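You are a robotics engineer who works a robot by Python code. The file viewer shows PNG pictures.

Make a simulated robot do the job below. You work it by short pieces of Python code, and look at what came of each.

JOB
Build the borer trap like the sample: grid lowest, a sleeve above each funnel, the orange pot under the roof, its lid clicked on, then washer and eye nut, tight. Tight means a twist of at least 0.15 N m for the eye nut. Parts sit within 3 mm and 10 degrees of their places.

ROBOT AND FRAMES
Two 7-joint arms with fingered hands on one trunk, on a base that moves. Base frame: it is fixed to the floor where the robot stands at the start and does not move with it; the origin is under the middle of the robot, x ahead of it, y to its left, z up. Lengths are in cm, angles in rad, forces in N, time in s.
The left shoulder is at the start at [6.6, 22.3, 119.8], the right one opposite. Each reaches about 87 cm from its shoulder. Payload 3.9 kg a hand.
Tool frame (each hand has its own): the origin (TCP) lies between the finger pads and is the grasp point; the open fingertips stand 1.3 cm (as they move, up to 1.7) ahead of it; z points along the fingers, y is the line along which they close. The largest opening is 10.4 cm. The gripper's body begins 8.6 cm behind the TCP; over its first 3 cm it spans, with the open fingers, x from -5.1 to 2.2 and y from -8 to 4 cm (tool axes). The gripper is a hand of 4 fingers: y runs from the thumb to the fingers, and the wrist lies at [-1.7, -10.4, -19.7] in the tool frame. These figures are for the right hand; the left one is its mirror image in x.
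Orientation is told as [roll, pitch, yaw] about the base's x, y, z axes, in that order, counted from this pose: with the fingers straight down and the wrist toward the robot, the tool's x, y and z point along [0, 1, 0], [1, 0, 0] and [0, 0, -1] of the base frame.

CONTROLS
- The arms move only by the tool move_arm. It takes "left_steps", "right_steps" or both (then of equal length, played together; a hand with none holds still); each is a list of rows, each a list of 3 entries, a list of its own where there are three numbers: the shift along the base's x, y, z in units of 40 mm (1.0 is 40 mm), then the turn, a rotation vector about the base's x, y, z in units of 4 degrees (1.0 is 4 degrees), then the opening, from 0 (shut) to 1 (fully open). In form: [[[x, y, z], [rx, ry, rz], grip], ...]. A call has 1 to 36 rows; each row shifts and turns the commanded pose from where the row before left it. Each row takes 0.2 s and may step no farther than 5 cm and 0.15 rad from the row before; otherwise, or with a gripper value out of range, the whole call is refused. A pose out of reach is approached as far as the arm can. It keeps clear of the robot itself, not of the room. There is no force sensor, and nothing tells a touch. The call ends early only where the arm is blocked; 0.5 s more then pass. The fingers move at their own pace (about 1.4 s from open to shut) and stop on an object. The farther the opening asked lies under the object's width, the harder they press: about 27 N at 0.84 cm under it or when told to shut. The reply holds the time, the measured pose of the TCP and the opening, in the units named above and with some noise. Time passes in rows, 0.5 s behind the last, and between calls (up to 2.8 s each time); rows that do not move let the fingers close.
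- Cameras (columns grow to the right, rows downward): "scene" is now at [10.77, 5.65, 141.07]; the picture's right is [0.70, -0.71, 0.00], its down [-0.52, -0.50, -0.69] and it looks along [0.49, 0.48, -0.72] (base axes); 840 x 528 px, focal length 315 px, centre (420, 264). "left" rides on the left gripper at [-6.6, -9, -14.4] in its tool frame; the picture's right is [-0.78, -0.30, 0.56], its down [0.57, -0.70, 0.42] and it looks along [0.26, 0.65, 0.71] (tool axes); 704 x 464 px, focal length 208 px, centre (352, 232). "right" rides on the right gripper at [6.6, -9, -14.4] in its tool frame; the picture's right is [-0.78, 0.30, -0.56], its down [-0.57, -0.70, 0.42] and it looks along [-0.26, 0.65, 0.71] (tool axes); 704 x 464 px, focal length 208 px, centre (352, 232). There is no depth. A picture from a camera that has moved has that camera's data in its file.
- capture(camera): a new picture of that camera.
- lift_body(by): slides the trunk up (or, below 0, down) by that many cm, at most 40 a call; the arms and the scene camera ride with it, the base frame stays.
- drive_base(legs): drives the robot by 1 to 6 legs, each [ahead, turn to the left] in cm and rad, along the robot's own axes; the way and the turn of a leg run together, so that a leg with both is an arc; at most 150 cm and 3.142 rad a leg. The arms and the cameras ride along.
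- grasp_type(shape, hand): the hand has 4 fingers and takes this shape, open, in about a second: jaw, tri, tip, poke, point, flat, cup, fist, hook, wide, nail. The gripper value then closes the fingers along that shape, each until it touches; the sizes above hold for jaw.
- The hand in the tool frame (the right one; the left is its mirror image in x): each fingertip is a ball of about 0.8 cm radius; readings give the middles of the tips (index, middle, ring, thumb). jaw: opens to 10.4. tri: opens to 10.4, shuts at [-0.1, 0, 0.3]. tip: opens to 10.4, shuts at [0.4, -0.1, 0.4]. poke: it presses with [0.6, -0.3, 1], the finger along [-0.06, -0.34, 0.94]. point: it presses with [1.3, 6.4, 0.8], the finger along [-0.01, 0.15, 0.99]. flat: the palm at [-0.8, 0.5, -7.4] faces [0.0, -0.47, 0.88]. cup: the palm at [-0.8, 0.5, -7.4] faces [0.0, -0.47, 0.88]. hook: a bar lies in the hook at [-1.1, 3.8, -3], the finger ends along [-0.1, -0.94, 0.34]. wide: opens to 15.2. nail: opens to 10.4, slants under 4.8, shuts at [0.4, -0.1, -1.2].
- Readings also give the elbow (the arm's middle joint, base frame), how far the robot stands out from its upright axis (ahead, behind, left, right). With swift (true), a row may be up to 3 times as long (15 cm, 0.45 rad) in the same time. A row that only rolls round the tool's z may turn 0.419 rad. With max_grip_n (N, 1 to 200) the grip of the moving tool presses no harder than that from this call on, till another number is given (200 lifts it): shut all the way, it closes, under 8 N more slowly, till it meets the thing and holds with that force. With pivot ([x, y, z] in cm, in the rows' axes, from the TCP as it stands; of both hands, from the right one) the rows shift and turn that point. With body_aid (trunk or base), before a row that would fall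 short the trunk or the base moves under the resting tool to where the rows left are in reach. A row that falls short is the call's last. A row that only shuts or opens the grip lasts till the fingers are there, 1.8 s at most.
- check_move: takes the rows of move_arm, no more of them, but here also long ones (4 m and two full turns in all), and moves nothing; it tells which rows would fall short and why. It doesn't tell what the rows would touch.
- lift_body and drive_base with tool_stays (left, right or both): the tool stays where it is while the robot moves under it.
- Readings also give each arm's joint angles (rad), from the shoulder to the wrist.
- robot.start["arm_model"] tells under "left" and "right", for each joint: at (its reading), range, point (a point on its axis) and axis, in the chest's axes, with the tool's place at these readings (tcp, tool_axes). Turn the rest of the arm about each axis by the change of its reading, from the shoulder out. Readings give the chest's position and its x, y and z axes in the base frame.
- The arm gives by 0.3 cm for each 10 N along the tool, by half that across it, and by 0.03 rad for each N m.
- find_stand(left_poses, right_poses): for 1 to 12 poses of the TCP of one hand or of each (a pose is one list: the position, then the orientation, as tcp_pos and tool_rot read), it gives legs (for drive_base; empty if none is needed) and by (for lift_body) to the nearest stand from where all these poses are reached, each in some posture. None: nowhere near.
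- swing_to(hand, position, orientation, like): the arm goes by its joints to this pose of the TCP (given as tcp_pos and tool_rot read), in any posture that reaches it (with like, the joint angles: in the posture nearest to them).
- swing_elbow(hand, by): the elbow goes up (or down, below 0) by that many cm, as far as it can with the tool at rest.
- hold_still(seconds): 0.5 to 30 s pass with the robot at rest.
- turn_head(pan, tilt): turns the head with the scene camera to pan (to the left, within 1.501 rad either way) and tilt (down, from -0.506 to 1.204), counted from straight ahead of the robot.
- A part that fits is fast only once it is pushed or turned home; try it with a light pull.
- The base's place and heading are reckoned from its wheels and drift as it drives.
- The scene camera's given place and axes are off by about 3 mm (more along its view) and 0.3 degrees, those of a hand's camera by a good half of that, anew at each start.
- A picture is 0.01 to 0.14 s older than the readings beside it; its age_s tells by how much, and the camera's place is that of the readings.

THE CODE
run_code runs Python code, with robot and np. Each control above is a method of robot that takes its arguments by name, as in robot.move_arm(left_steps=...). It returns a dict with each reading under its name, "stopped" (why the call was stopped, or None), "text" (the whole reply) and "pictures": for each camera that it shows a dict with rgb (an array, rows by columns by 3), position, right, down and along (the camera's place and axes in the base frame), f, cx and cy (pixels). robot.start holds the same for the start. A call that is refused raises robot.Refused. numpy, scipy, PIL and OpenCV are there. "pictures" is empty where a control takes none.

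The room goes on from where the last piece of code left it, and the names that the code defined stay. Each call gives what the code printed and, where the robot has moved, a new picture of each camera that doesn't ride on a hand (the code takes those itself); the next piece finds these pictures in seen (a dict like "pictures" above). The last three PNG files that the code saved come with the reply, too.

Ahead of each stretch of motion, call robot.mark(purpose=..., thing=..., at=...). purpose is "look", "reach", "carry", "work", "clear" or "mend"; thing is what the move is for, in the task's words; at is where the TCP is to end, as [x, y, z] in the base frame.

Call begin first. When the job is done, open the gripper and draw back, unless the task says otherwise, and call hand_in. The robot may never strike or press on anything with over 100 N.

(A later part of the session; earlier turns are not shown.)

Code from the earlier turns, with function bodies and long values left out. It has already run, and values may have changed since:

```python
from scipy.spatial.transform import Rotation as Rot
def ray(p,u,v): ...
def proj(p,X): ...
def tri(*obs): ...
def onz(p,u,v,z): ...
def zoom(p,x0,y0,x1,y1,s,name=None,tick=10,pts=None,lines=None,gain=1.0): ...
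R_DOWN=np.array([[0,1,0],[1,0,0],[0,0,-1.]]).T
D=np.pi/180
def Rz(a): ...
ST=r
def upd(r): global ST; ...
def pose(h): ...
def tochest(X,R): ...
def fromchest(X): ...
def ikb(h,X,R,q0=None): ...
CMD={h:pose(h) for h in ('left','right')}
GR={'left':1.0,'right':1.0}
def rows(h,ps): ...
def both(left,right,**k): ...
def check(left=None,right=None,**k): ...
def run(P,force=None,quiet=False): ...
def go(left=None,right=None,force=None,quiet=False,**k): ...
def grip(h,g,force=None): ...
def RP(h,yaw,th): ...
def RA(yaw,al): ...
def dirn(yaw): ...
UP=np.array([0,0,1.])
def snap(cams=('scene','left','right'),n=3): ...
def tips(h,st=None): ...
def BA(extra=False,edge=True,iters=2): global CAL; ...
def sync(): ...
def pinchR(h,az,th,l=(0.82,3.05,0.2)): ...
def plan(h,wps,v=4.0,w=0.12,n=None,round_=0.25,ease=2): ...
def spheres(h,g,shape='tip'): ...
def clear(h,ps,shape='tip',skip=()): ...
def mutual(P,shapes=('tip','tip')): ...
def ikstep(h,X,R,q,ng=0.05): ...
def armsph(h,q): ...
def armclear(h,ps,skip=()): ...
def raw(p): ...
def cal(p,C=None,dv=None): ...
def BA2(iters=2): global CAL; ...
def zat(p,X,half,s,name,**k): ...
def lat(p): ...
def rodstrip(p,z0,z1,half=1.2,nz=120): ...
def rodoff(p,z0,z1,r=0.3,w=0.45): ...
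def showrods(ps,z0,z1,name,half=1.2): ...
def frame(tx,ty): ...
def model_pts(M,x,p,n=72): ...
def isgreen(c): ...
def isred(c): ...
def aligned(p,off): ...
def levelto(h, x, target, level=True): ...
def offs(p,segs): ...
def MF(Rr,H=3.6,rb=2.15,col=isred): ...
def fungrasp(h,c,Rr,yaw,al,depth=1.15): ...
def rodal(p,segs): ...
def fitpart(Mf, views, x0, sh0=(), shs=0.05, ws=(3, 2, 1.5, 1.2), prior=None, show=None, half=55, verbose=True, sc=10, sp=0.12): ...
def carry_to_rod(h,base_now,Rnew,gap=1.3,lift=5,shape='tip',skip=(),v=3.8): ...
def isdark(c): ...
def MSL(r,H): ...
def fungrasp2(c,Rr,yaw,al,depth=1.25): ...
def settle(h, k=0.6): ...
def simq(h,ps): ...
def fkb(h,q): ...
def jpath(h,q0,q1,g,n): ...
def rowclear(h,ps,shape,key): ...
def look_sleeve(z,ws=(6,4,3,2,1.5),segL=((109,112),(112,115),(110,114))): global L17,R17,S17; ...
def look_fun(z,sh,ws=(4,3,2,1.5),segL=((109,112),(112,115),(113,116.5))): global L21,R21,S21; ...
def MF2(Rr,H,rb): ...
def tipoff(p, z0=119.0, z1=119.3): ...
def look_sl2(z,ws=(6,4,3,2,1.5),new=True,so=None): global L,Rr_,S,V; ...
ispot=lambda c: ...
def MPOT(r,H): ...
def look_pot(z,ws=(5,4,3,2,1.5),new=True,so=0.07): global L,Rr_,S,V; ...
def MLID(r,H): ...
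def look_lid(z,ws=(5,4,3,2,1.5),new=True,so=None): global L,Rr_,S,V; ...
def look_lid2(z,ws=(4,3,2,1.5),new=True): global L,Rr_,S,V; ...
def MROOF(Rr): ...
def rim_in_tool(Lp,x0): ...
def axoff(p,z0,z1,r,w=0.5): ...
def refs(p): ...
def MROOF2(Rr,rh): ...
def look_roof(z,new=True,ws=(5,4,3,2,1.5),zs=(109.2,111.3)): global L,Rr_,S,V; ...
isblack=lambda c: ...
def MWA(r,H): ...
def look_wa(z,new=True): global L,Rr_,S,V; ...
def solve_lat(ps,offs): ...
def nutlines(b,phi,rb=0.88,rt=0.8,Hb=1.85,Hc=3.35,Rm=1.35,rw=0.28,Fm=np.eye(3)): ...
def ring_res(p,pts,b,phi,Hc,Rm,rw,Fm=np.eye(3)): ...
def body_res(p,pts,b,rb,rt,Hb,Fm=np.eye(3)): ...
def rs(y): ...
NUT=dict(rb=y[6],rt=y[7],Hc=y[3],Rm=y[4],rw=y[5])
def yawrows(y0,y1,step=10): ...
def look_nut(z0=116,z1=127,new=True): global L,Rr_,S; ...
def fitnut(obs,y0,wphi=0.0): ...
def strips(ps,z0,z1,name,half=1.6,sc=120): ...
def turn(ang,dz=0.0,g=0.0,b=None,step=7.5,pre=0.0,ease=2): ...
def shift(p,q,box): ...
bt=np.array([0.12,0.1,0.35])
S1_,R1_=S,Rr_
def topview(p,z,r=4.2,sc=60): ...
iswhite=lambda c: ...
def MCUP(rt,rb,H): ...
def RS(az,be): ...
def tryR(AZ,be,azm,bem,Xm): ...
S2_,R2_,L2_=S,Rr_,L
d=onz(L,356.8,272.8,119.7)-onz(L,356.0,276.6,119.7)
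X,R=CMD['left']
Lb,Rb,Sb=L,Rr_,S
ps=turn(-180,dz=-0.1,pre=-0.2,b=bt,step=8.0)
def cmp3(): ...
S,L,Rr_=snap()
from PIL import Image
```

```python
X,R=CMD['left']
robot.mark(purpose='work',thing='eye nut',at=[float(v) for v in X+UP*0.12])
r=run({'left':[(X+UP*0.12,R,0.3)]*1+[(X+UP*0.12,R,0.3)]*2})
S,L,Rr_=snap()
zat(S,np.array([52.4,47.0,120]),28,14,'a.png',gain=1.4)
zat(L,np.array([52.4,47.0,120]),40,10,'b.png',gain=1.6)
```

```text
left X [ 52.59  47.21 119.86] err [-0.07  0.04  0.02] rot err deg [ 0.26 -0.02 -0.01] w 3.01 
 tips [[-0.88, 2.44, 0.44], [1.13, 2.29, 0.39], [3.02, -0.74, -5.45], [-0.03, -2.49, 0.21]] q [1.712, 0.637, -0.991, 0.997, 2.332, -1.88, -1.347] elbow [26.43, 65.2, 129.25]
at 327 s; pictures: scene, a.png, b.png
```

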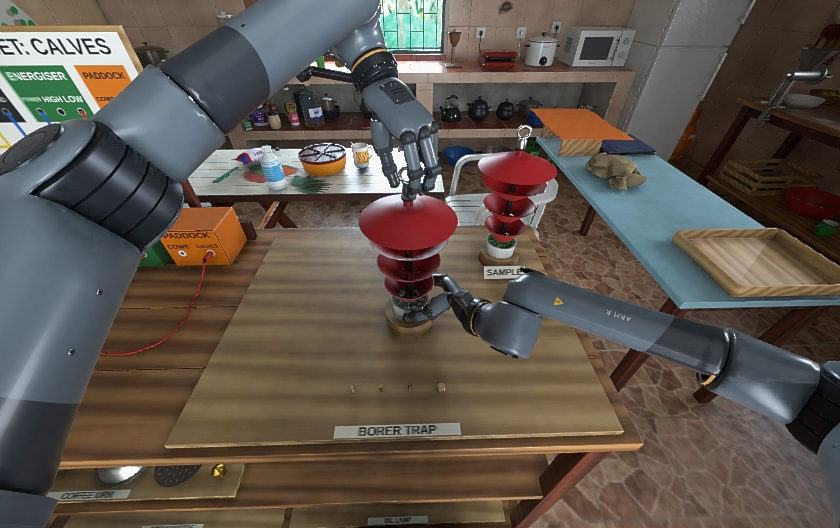

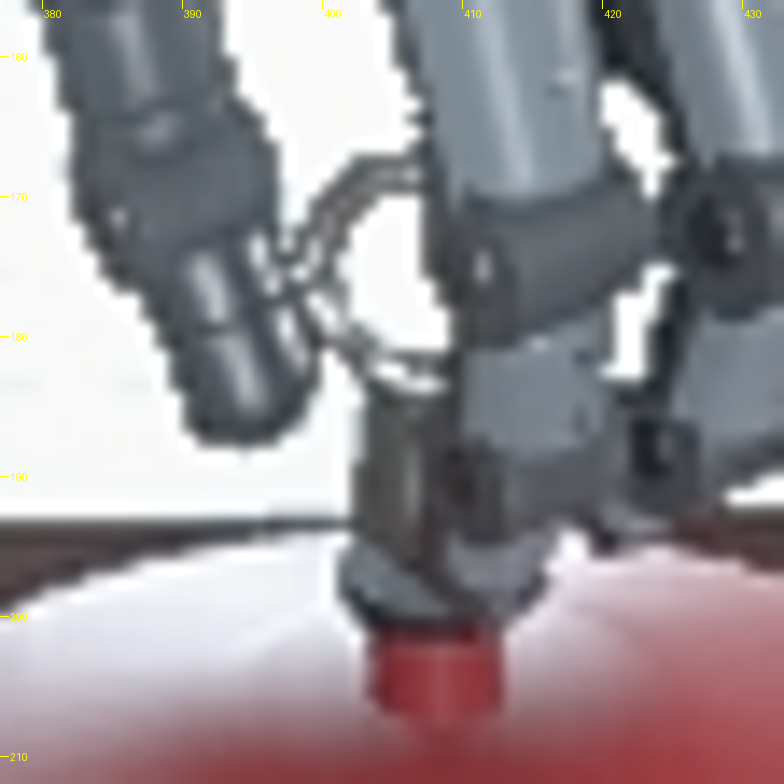

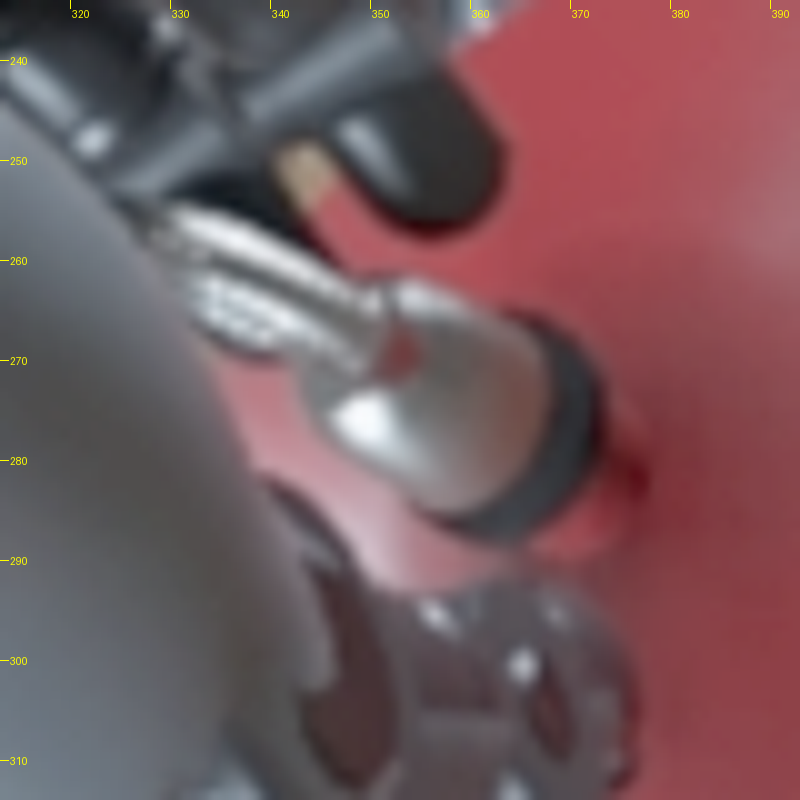

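```python
print(NUT)
S,L,Rr_=snap(n=6)
zoom(S,385,155,435,215,14,'a.png',gain=1.2)
zoom(S,505,115,545,165,16,'c.png',gain=1.2)
zoom(L,320,240,385,300,14,'b.png',gain=1.6)
```

```text
{'rb': 0.87, 'rt': np.float64(0.7648364768354948), 'Hc': np.float64(2.987109756947982), 'Rm': np.float64(1.167755291580396), 'rw': np.float64(0.2881434611859271)}
at 327 s; pictures: a.png, c.png, b.png
```

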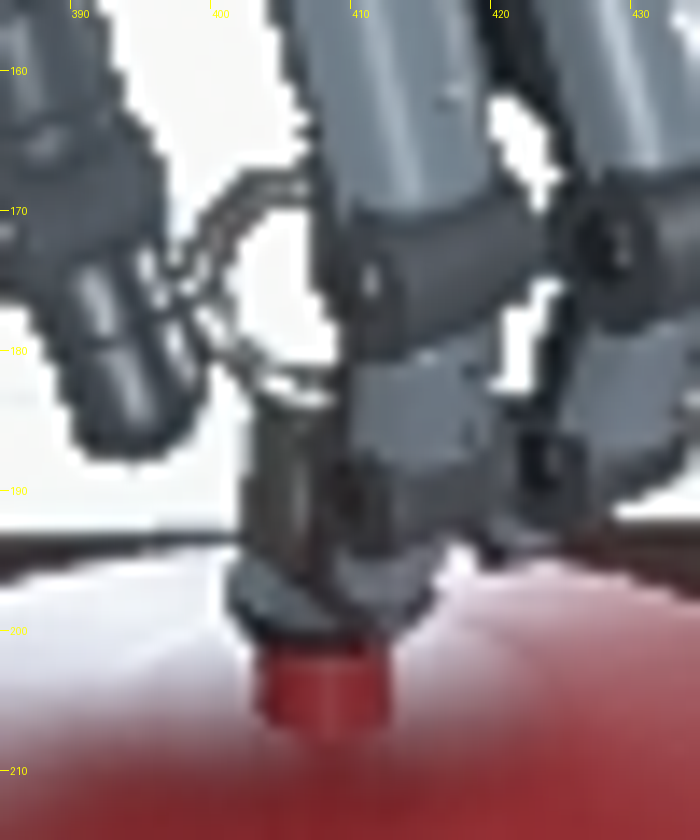

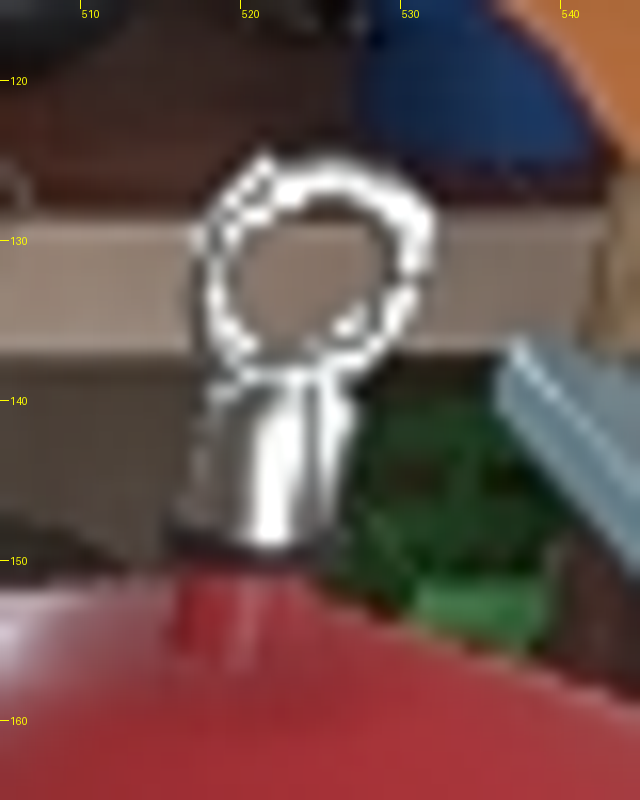

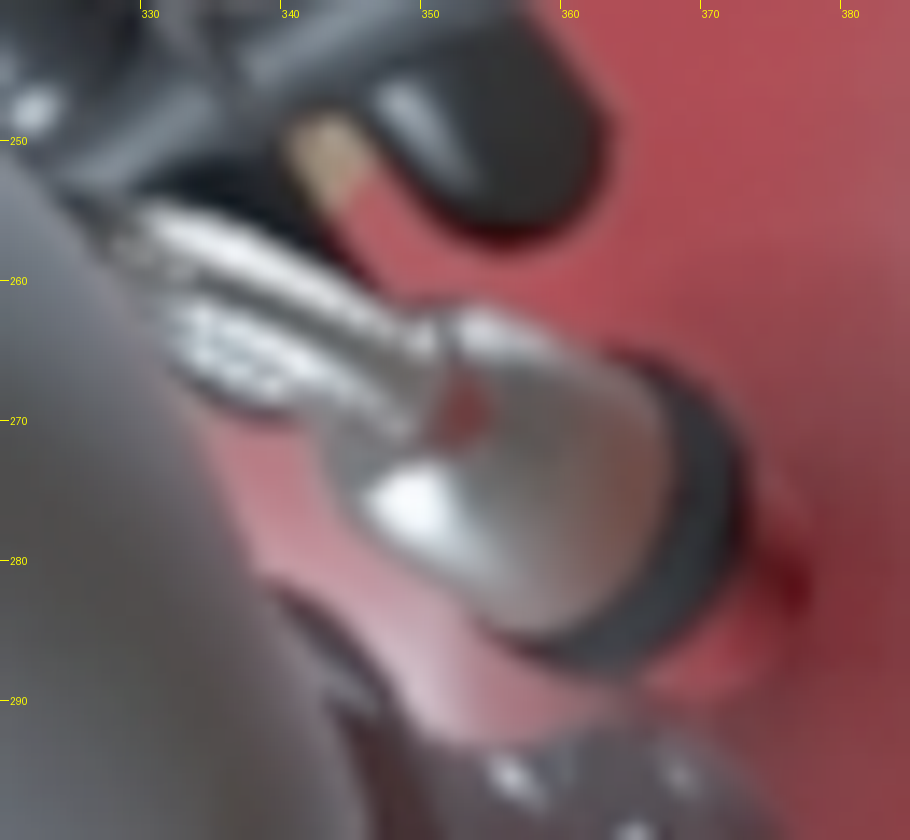

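```python
def onaxis(p,u,v,xy):
    o,d=ray(p,u,v);t=(np.array(xy)-o[:2])@d[:2]/(d[:2]@d[:2]);return o+d*t
for nm,uv in [('ring top',(406.4,166.9)),('ring in top',(406.4,169.8)),('ring in bottom',(406.8,181.3)),('hub top front',(408,201.3)),('hub bottom front',(408,208))]:
    print(nm,onaxis(S,*uv,(52.45,47.0)))
for nm,uv in [('ring top',(525.3,124.7)),('ring in top',(525,127.8)),('ring in bottom',(523.3,137.3)),('hub top front',(520.5,150.8))]:
    print('sample',nm,onaxis(S,*uv,(77.5,30.85)))
# triangulate body centre
print(tri((S,407.3,190.3),(L,355.5,274.0)))
from itertools import product
for zb in (118.1,118.3):
    pass
b0=np.array([52.5,46.9,118.2])
def show(b,phi):
    Ls=nutlines(b,phi*D,rb=0.87,rt=0.765,Hb=1.6,Hc=2.99,Rm=1.168,rw=0.288)
    zoom(S,385,155,435,215,14,'a.png',gain=1.2,lines=Ls)
    zoom(L,320,240,385,300,14,'b.png',gain=1.6,lines=Ls)
print(L['position'],S['position'])
show(b0,115)
```

```text
ring top [ 52.49  46.87 122.81]
ring in top [ 52.49  46.88 122.37]
ring in bottom [ 52.49  46.87 120.57]
hub top front [ 52.52  46.77 117.19]
hub bottom front [ 52.52  46.8  115.99]
sample ring top [ 77.5   30.86 122.53]
sample ring in top [ 77.5   30.79 121.96]
sample ring in bottom [ 77.5   30.74 120.16]
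sample hub top front [ 77.5   30.72 117.48]
(array([ 52.3 ,  46.68, 119.3 ]), [array([ 0.5, -0.5]), array([1.2, 0. ])])
[ 51.25  58.71 133.38] [ 11.19  33.21 142.16]
at 327 s; pictures: a.png, b.png
```

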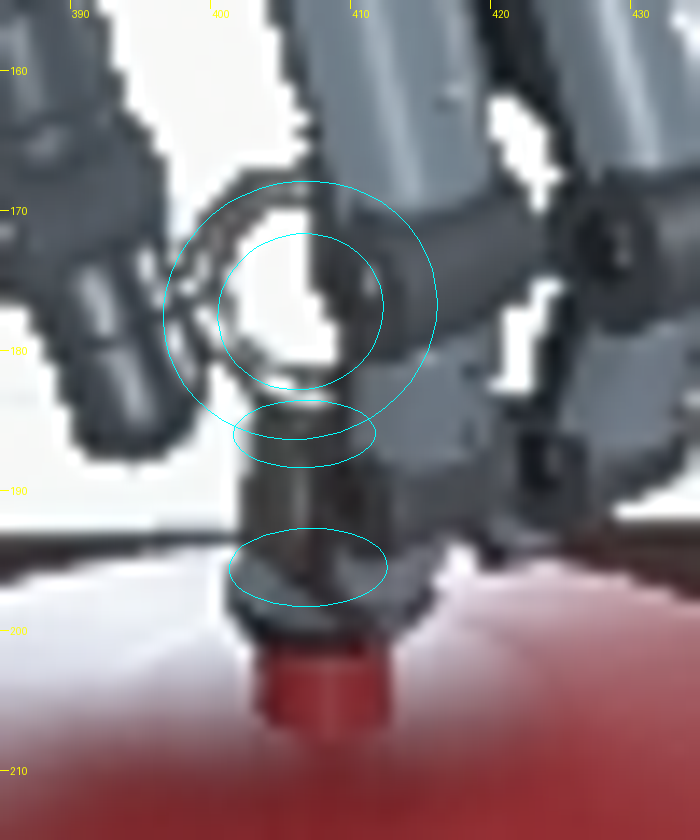

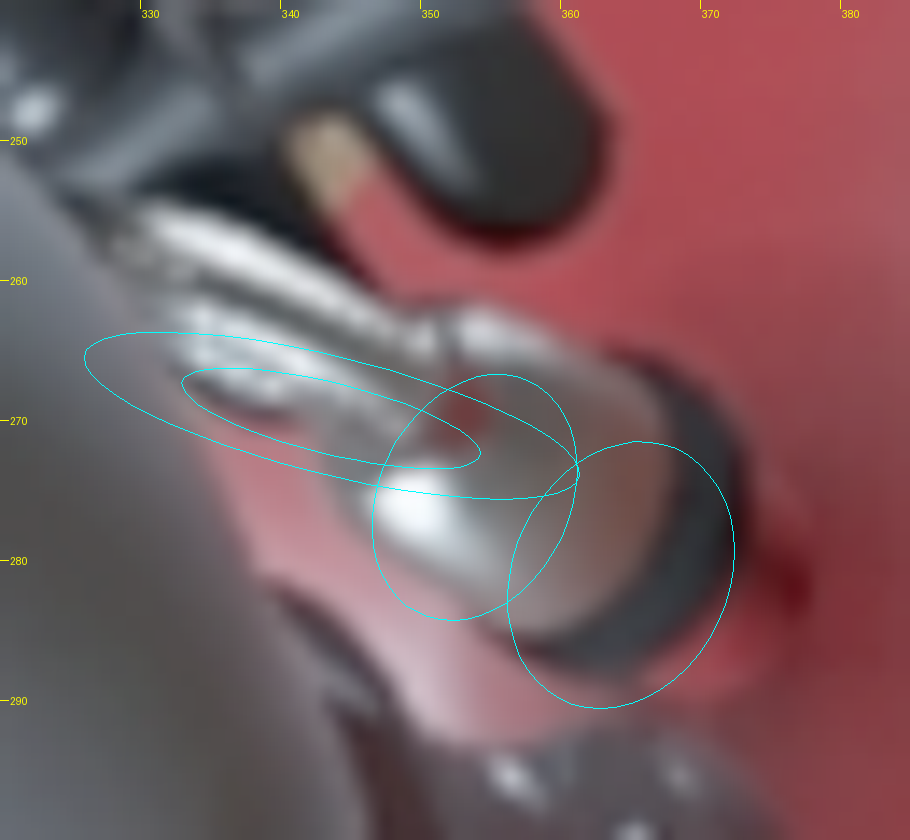

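```python
L=snap(('left',),n=16)[0]
a=L['rgb'].astype(float)
zoom(L,338,255,382,295,22,'b.png',gain=1.8,tick=2)
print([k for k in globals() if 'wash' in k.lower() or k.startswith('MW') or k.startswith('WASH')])
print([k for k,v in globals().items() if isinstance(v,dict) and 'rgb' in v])
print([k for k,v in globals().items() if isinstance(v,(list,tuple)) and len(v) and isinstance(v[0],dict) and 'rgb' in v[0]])
```

```text
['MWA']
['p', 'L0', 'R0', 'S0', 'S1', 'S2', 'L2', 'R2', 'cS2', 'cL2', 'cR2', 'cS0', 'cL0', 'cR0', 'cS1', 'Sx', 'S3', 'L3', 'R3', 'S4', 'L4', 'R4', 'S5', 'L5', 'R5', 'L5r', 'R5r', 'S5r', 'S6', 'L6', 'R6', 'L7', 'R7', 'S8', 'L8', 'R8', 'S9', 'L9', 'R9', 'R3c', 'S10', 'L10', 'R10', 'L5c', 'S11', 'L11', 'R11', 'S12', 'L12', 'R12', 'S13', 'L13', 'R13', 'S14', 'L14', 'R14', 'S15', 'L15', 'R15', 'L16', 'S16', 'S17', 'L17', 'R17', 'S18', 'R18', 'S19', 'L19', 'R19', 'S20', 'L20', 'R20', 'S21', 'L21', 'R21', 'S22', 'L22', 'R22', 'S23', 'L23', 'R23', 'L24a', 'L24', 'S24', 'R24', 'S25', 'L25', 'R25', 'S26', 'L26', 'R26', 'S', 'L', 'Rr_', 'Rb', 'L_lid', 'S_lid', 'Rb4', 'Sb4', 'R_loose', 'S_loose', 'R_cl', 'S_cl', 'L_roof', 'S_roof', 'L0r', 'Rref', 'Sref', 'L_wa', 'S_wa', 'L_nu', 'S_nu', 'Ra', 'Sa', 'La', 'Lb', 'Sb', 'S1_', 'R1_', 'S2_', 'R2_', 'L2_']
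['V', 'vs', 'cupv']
at 327 s; pictures: b.png
```

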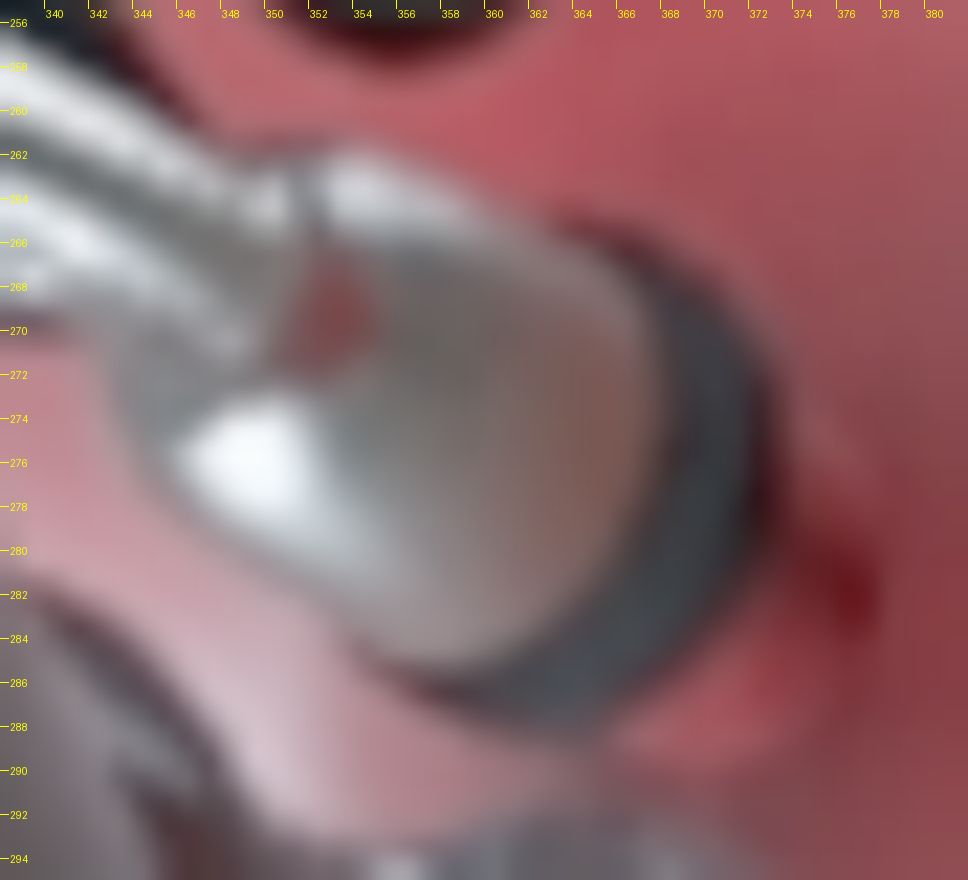

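```python
print(MWA)
nb=np.array([(365.5,267.2),(367.2,269.5),(368.1,272.5),(368.1,275.5),(367.3,278.5),(365.8,281),(364,283),(361.5,284.6),(359,285.3),(356.5,284.9)])
wb=np.array([(363.5,264.9),(366.5,265.3),(369.5,267),(372,270),(373.4,273.5),(373.5,277.5),(372.6,281),(370.5,284.2),(367.5,286.8),(364,288.7),(360,288.2),(357,286.6)])
def fitc(pts,z):
    P=np.array([onz(L,u,v,z)[:2] for u,v in pts]);A=np.c_[2*P,np.ones(len(P))];s=np.linalg.lstsq(A,(P**2).sum(1),rcond=None)[0];return s[:2],np.sqrt(s[2]+s[:2]@s[:2])
for z in (118.1,118.3,118.5): print('nut',z,fitc(nb,z))
for z in (117.75,117.9,118.08): print('washer',z,fitc(wb,z))
fig=[zoom(p,385,155,435,215,8,None,gain=1.2) for p in (S1_,S2_,Sb,S)]
Image.fromarray(np.hstack([np.array(f) for f in fig])).save('a.png')
fig=[zat(p,np.array([52.3,47.0,119.3]),26,9,None,gain=1.3) for p in (R1_,R2_)]
Image.fromarray(np.hstack([np.array(f)[:460,:460] for f in fig])).save('c.png')
```

```text
<function MWA at 0x7f33c83e3880>
nut 118.1 (array([52.33, 46.08]), np.float64(0.9177572358656224))
nut 118.3 (array([52.32, 46.24]), np.float64(0.905741119332771))
nut 118.5 (array([52.3 , 46.41]), np.float64(0.8937250028105478))
washer 117.75 (array([52.26, 46.22]), np.float64(1.1233075600420441))
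washer 117.9 (array([52.25, 46.34]), np.float64(1.1125241099839884))
washer 118.08 (array([52.24, 46.48]), np.float64(1.0995839699168817))
at 327 s; pictures: a.png, c.png
```

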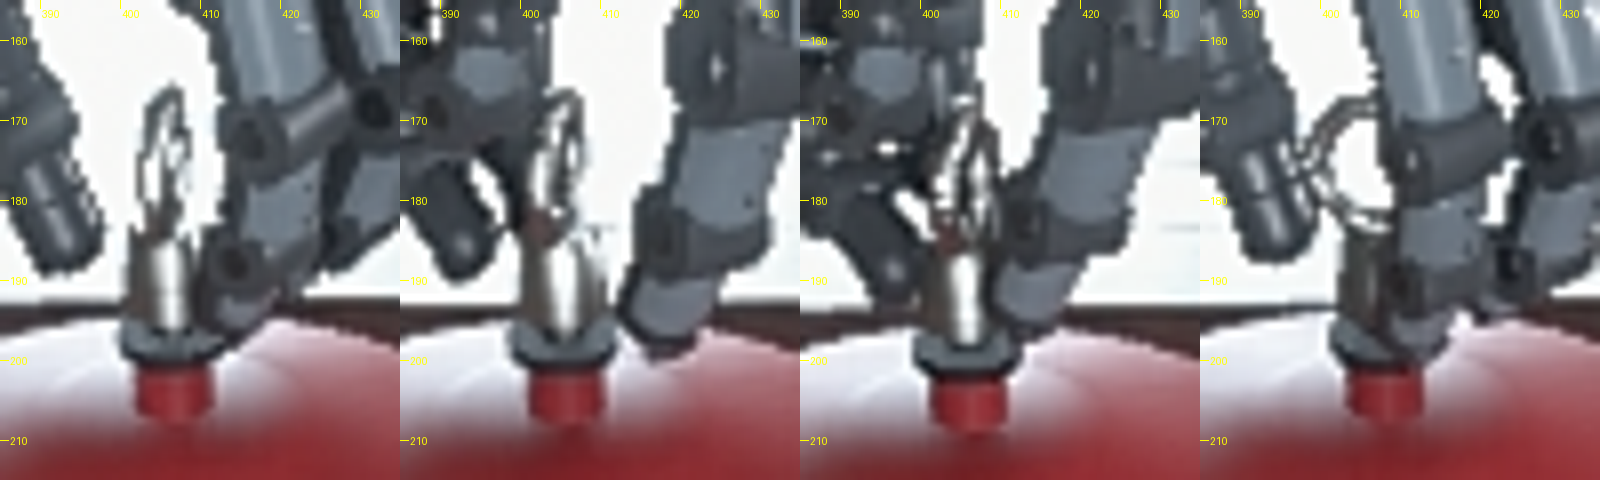

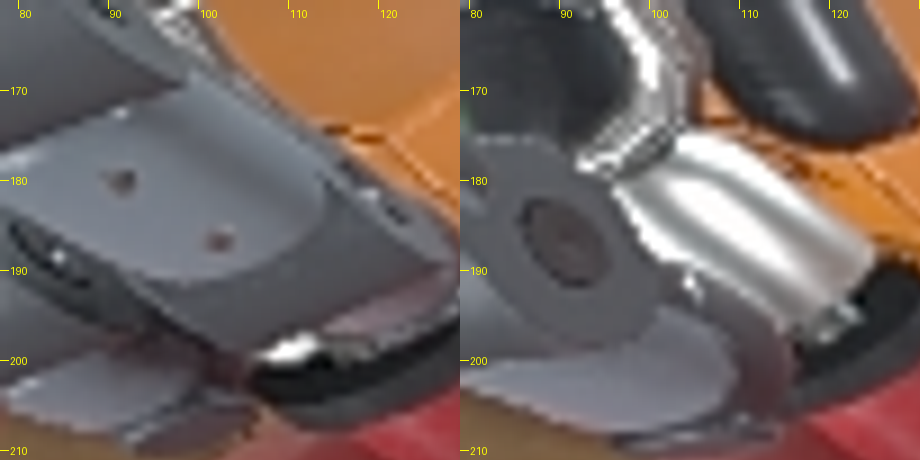

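```python
ims=[]
for phi in (85,95,105):
    Ls=nutlines(np.array([52.29,46.36,118.42]),phi*D,rb=0.87,rt=0.765,Hb=1.6,Hc=2.99,Rm=1.168,rw=0.0001)
    ims.append(np.array(zoom(L,318,245,380,295,9,None,gain=1.6,lines=Ls)))
Image.fromarray(np.hstack(ims)).save('b.png')
ims=[np.array(zoom(p,318,245,380,295,9,None,gain=1.6)) for p in (L2_,Lb,L)]
Image.fromarray(np.hstack(ims)).save('a.png')
for p in (L2_,Lb,L): print(p['ST']['left_tcp_pos'],p['ST']['left_tool_rot'],p['ST']['left_gripper_width'],p['ST']['left_fingertips'])
rs=[robot.capture(camera='left') for i in range(6)]
print(rs[0].keys())
for q in rs: print(q.get('left_tcp_pos'),q.get('left_tool_rot'),q.get('left_joint angles'),q.get('right_tool_rot'))
```

```text
[52.4, 46.56, 119.99] [0.028, -0.059, 1.048] 2.68 [[-0.9, 2.1, 0.35], [1.19, 2.08, 0.42], [2.98, -0.71, -5.45], [0.04, -2.15, 0.32]]
[52.74, 46.96, 120.03] [0.03, -0.058, 1.045] 0.88 [[-0.74, 0.88, 0.36], [1.09, 1.21, 0.34], [2.96, -0.74, -5.54], [0.0, -1.21, 0.23]]
[52.59, 47.21, 119.86] [0.027, -0.055, -2.096] 3.01 [[-0.88, 2.44, 0.44], [1.13, 2.29, 0.39], [3.02, -0.74, -5.45], [-0.03, -2.49, 0.21]]
dict_keys(['stopped', 'text', 'taken', 'pictures'])
None None None None
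None None None None
None None None None
None None None None
None None None None
None None None None
at 327 s; pictures: b.png, a.png
```

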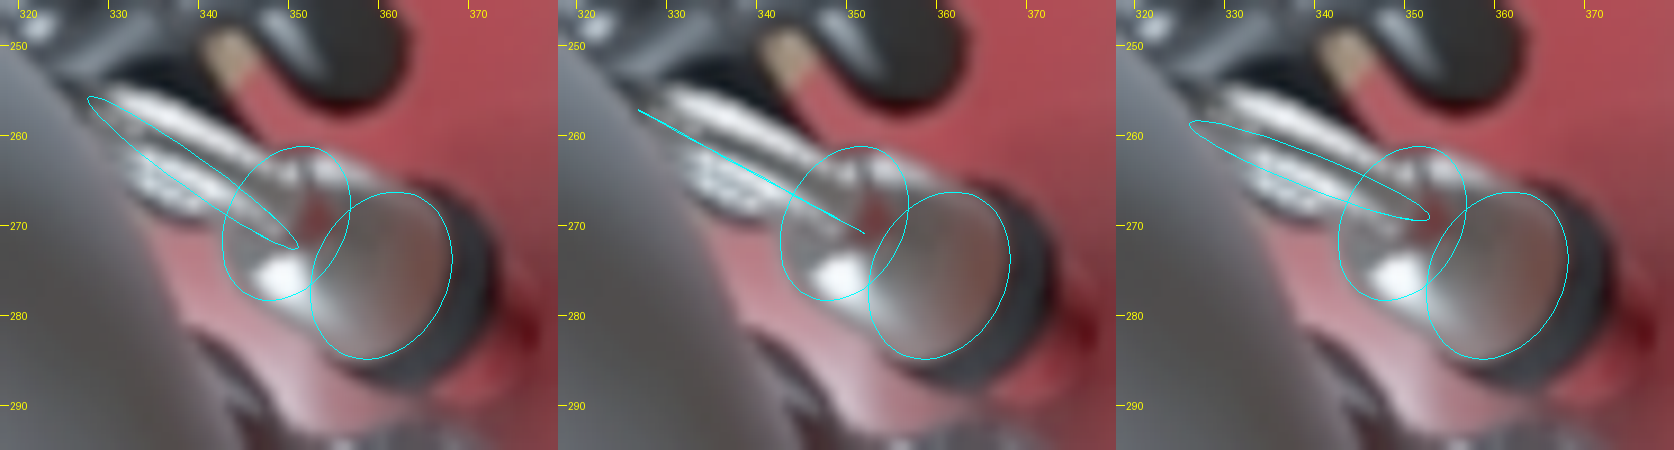

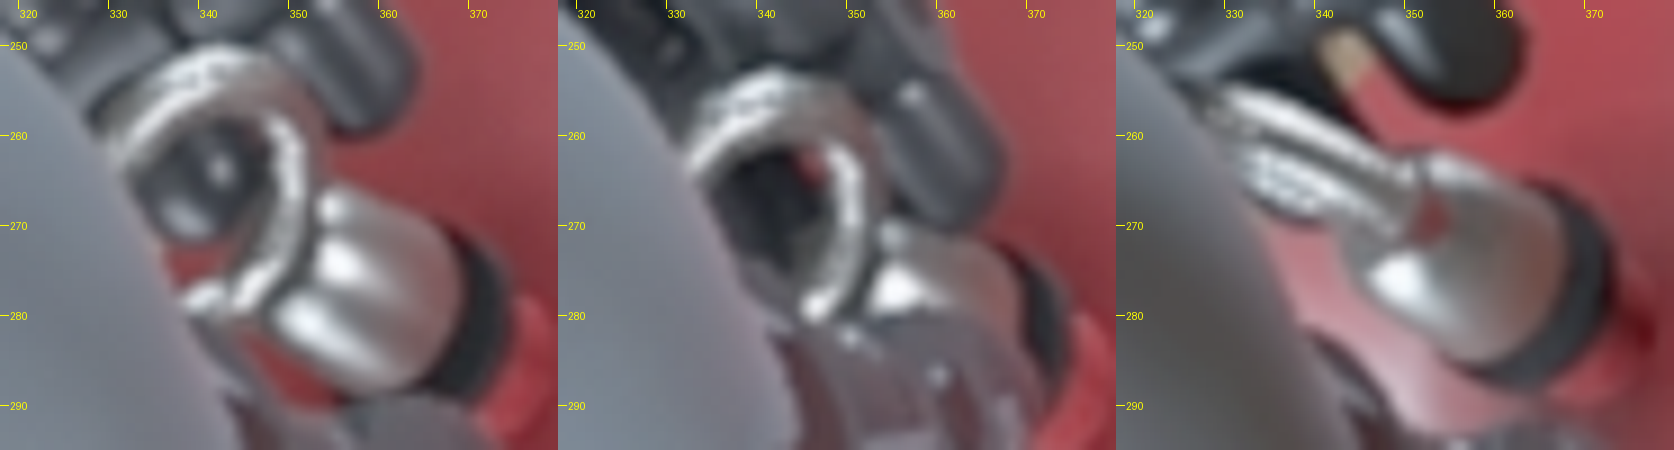

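```python
def RY(az): return Rz(az*D)@R_DOWN     # fingers straight down, tool y at this azimuth
def azy(R): return np.degrees(np.arctan2(R[1,1],R[0,1]))
def prof(L,step,ease=2):
    n=1;f=lambda n:np.minimum(1,np.minimum(np.arange(n)+1,n-np.arange(n))/(ease+1))
    while f(n).sum()*step<abs(L): n+=1
    u=np.cumsum(f(n));return u/u[-1]
def spin(X1,az1,g,step=8.3,fast=2.0,tilt=None):
    X0,R0_=CMD['left'];a0=azy(R0_);T=Rot.from_matrix(RY(a0).T@R0_).as_rotvec();ps=[]
    for t in prof(az1-a0,step):
        s=min(1,t*fast);s=s*s*(3-2*s)
        ps.append((X0+(np.array(X1)-X0)*s,RY(a0+(az1-a0)*t)@Rot.from_rotvec(T*(1-s)).as_matrix(),g))
    return ps
NX=np.array([52.24,46.74,121.65])
ps=spin(NX,15,0.46)
print(len(ps),azy(CMD['left'][1]))
c=robot.check_move(left_steps=rows('left',ps));print(c['text'][:400])
```

```text
19 -120.09195385942056
every row is in reach
left fingertips at the last pose, as now bent (base frame): [[54.7, 46.5, 121.2], [54.1, 48.4, 121.2], [50.7, 49.5, 127.0], [49.7, 46.1, 121.4]]
at 327 s; pictures: scene
```

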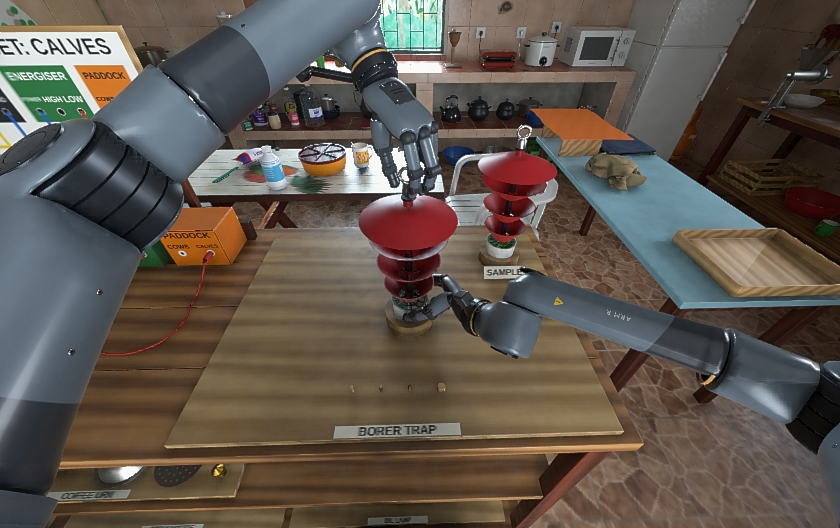

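```python
S3_,L3_,R3_=S,L,Rr_
robot.mark(purpose='reach',thing='eye nut',at=[float(v) for v in NX])
r=run({'left':ps})
S,L,Rr_=snap(n=6)
def show(b,phi,name='a.png'):
    Ls=nutlines(np.array(b),phi*D,rb=0.87,rt=0.765,Hb=1.6,Hc=2.99,Rm=1.168,rw=0.288)
    c=np.array(b)+UP*2.0
    ims=[]
    for p,h,s in ((S,24,14),(L,34,10)):
        u,v=proj(p,c)
        ims.append([np.array(zoom(p,u-h,v-h,u+h,v+h,s,None,gain=1.5,lines=l))[:670,:670] for l in (None,Ls)])
    Image.fromarray(np.vstack([np.hstack(i) for i in ims])).save(name)
show([52.24,46.74,118.55],105)
```

```text
left X [ 52.16  46.68 121.65] err [-0.08 -0.06  0.  ] rot err deg [-0.11  0.21 -0.05] w 4.5 
 tips [[-0.99, 3.1, 0.34], [1.08, 3.24, 0.39], [3.02, -0.74, -5.45], [-0.02, -3.14, 0.38]] q [2.103, 1.056, -1.552, 1.965, 1.538, -1.314, 1.381] elbow [17.05, 70.8, 138.9]
at 332 s; pictures: scene, a.png
```

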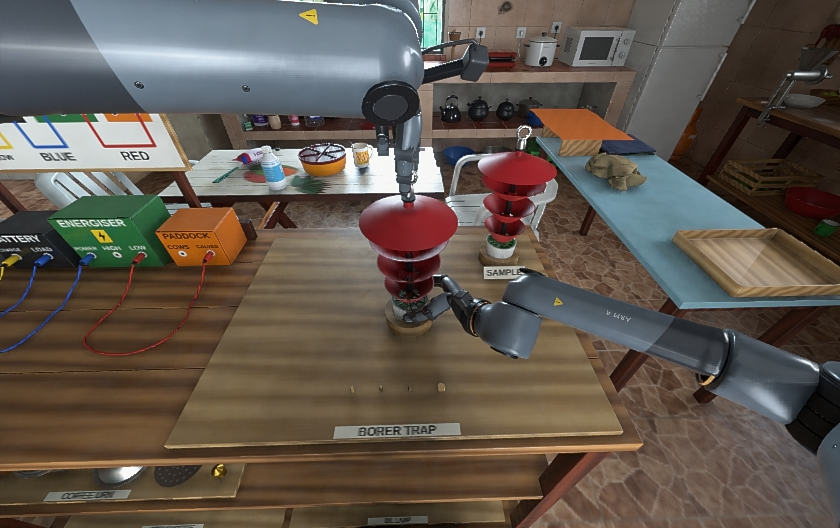

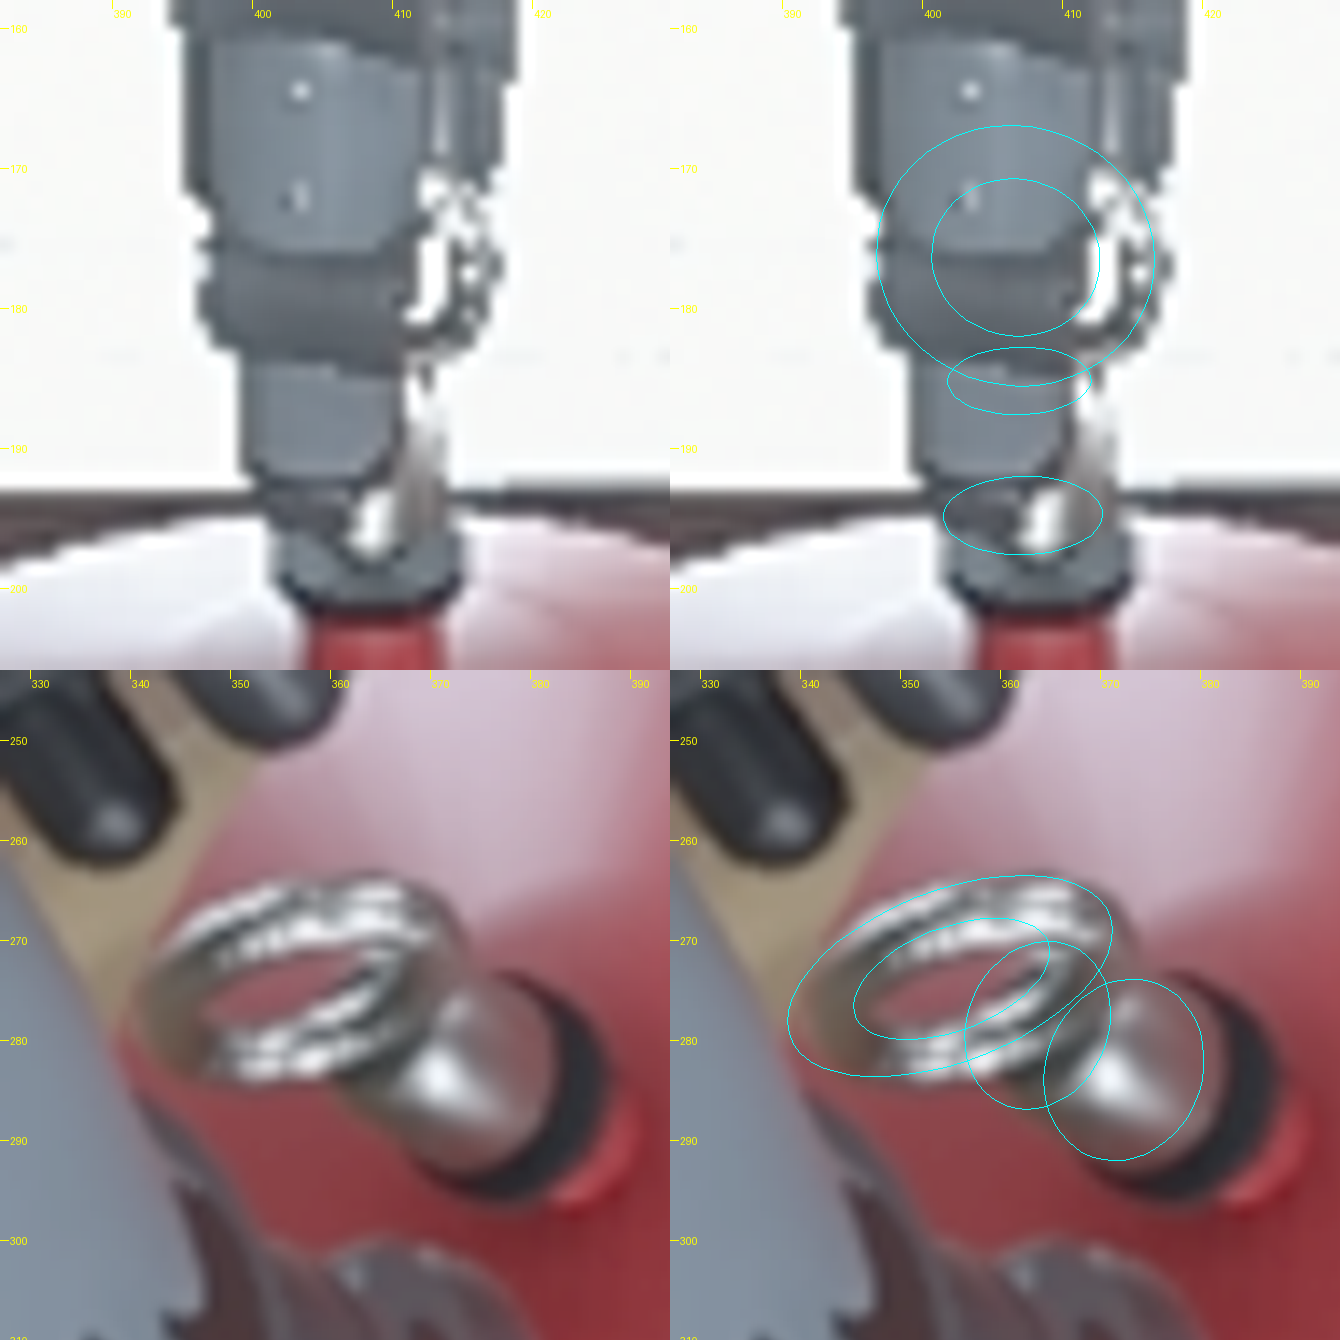

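```python
S4_,L4_,R4_=S,L,Rr_
X,R=CMD['left']
robot.mark(purpose='work',thing='eye nut',at=[float(v) for v in X])
r=grip('left',0.0,20)
S,L,Rr_=snap(n=4)
show([52.27,46.55,118.5],105)
print('right',pose('right')[0],Rot.from_matrix(pose('right')[1]@CMD['right'][1].T).as_rotvec()/D)
```

```text
left X [ 52.14  46.68 121.68] err [-0.1  -0.06  0.03] rot err deg [-0.11  0.21 -0.1 ] w 0.02 
 tips [[-0.64, 0.56, 0.36], [1.09, 0.86, 0.41], [3.03, -0.72, -5.53], [0.03, -0.73, 0.21]] q [2.103, 1.056, -1.552, 1.967, 1.539, -1.314, 1.379] elbow [17.05, 70.8, 138.9]
right [52.37 46.42 94.03] [-0.04 -0.24 -0.21]
at 334 s; pictures: scene, a.png
```

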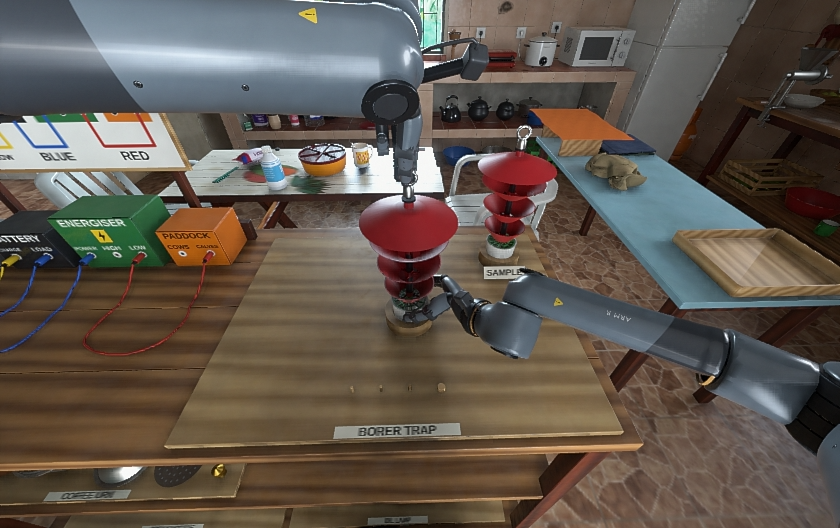

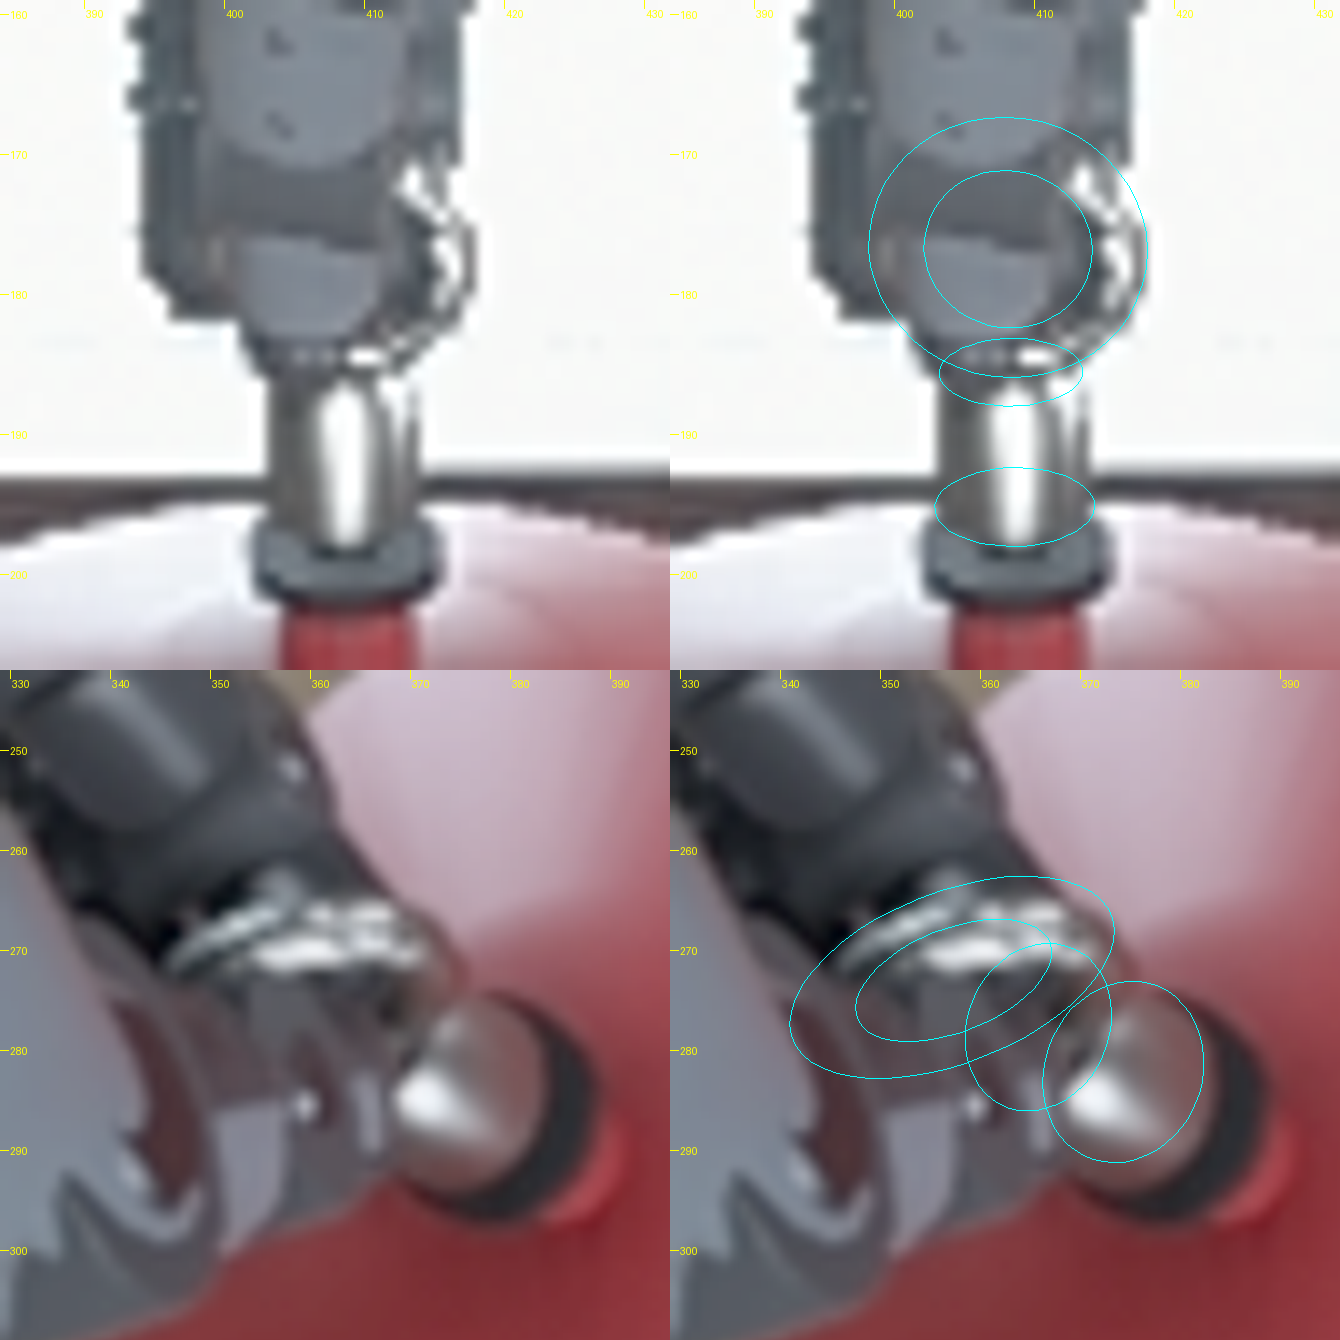

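```python
S5_,L5_,R5_=S,L,Rr_
bR=np.array([-0.15,0.0,0.35])
ps=turn(-50,dz=-0.03,g=0.0,b=bR,step=7.5)
robot.mark(purpose='work',thing='eye nut',at=[float(v) for v in ps[-1][0]])
r=run({'left':ps},20)
S,L,Rr_=snap(n=4)
show([52.27,46.55,118.5],55)
print('right',pose('right')[0],Rot.from_matrix(pose('right')[1]@CMD['right'][1].T).as_rotvec()/D)
Image.fromarray(np.hstack([np.array(zoom(p,295,225,400,345,6,None,gain=1.5)) for p in (R5_,Rr_)])).save('b.png')
```

```text
left X [ 52.25  46.62 121.71] err [-0.11 -0.1   0.09] rot err deg [ 0.07  0.3  -0.06] w 0.02 
 tips [[-0.64, 0.56, 0.36], [1.03, 0.61, 0.44], [3.05, -0.51, -6.41], [-0.1, -0.6, 0.24]] q [1.909, 1.143, -1.361, 1.845, 1.901, -1.051, 0.29] elbow [16.09, 73.93, 135.42]
right [52.38 46.43 94.02] [-0.1  -0.3  -0.16]
at 336 s; pictures: scene, a.png, b.png
```

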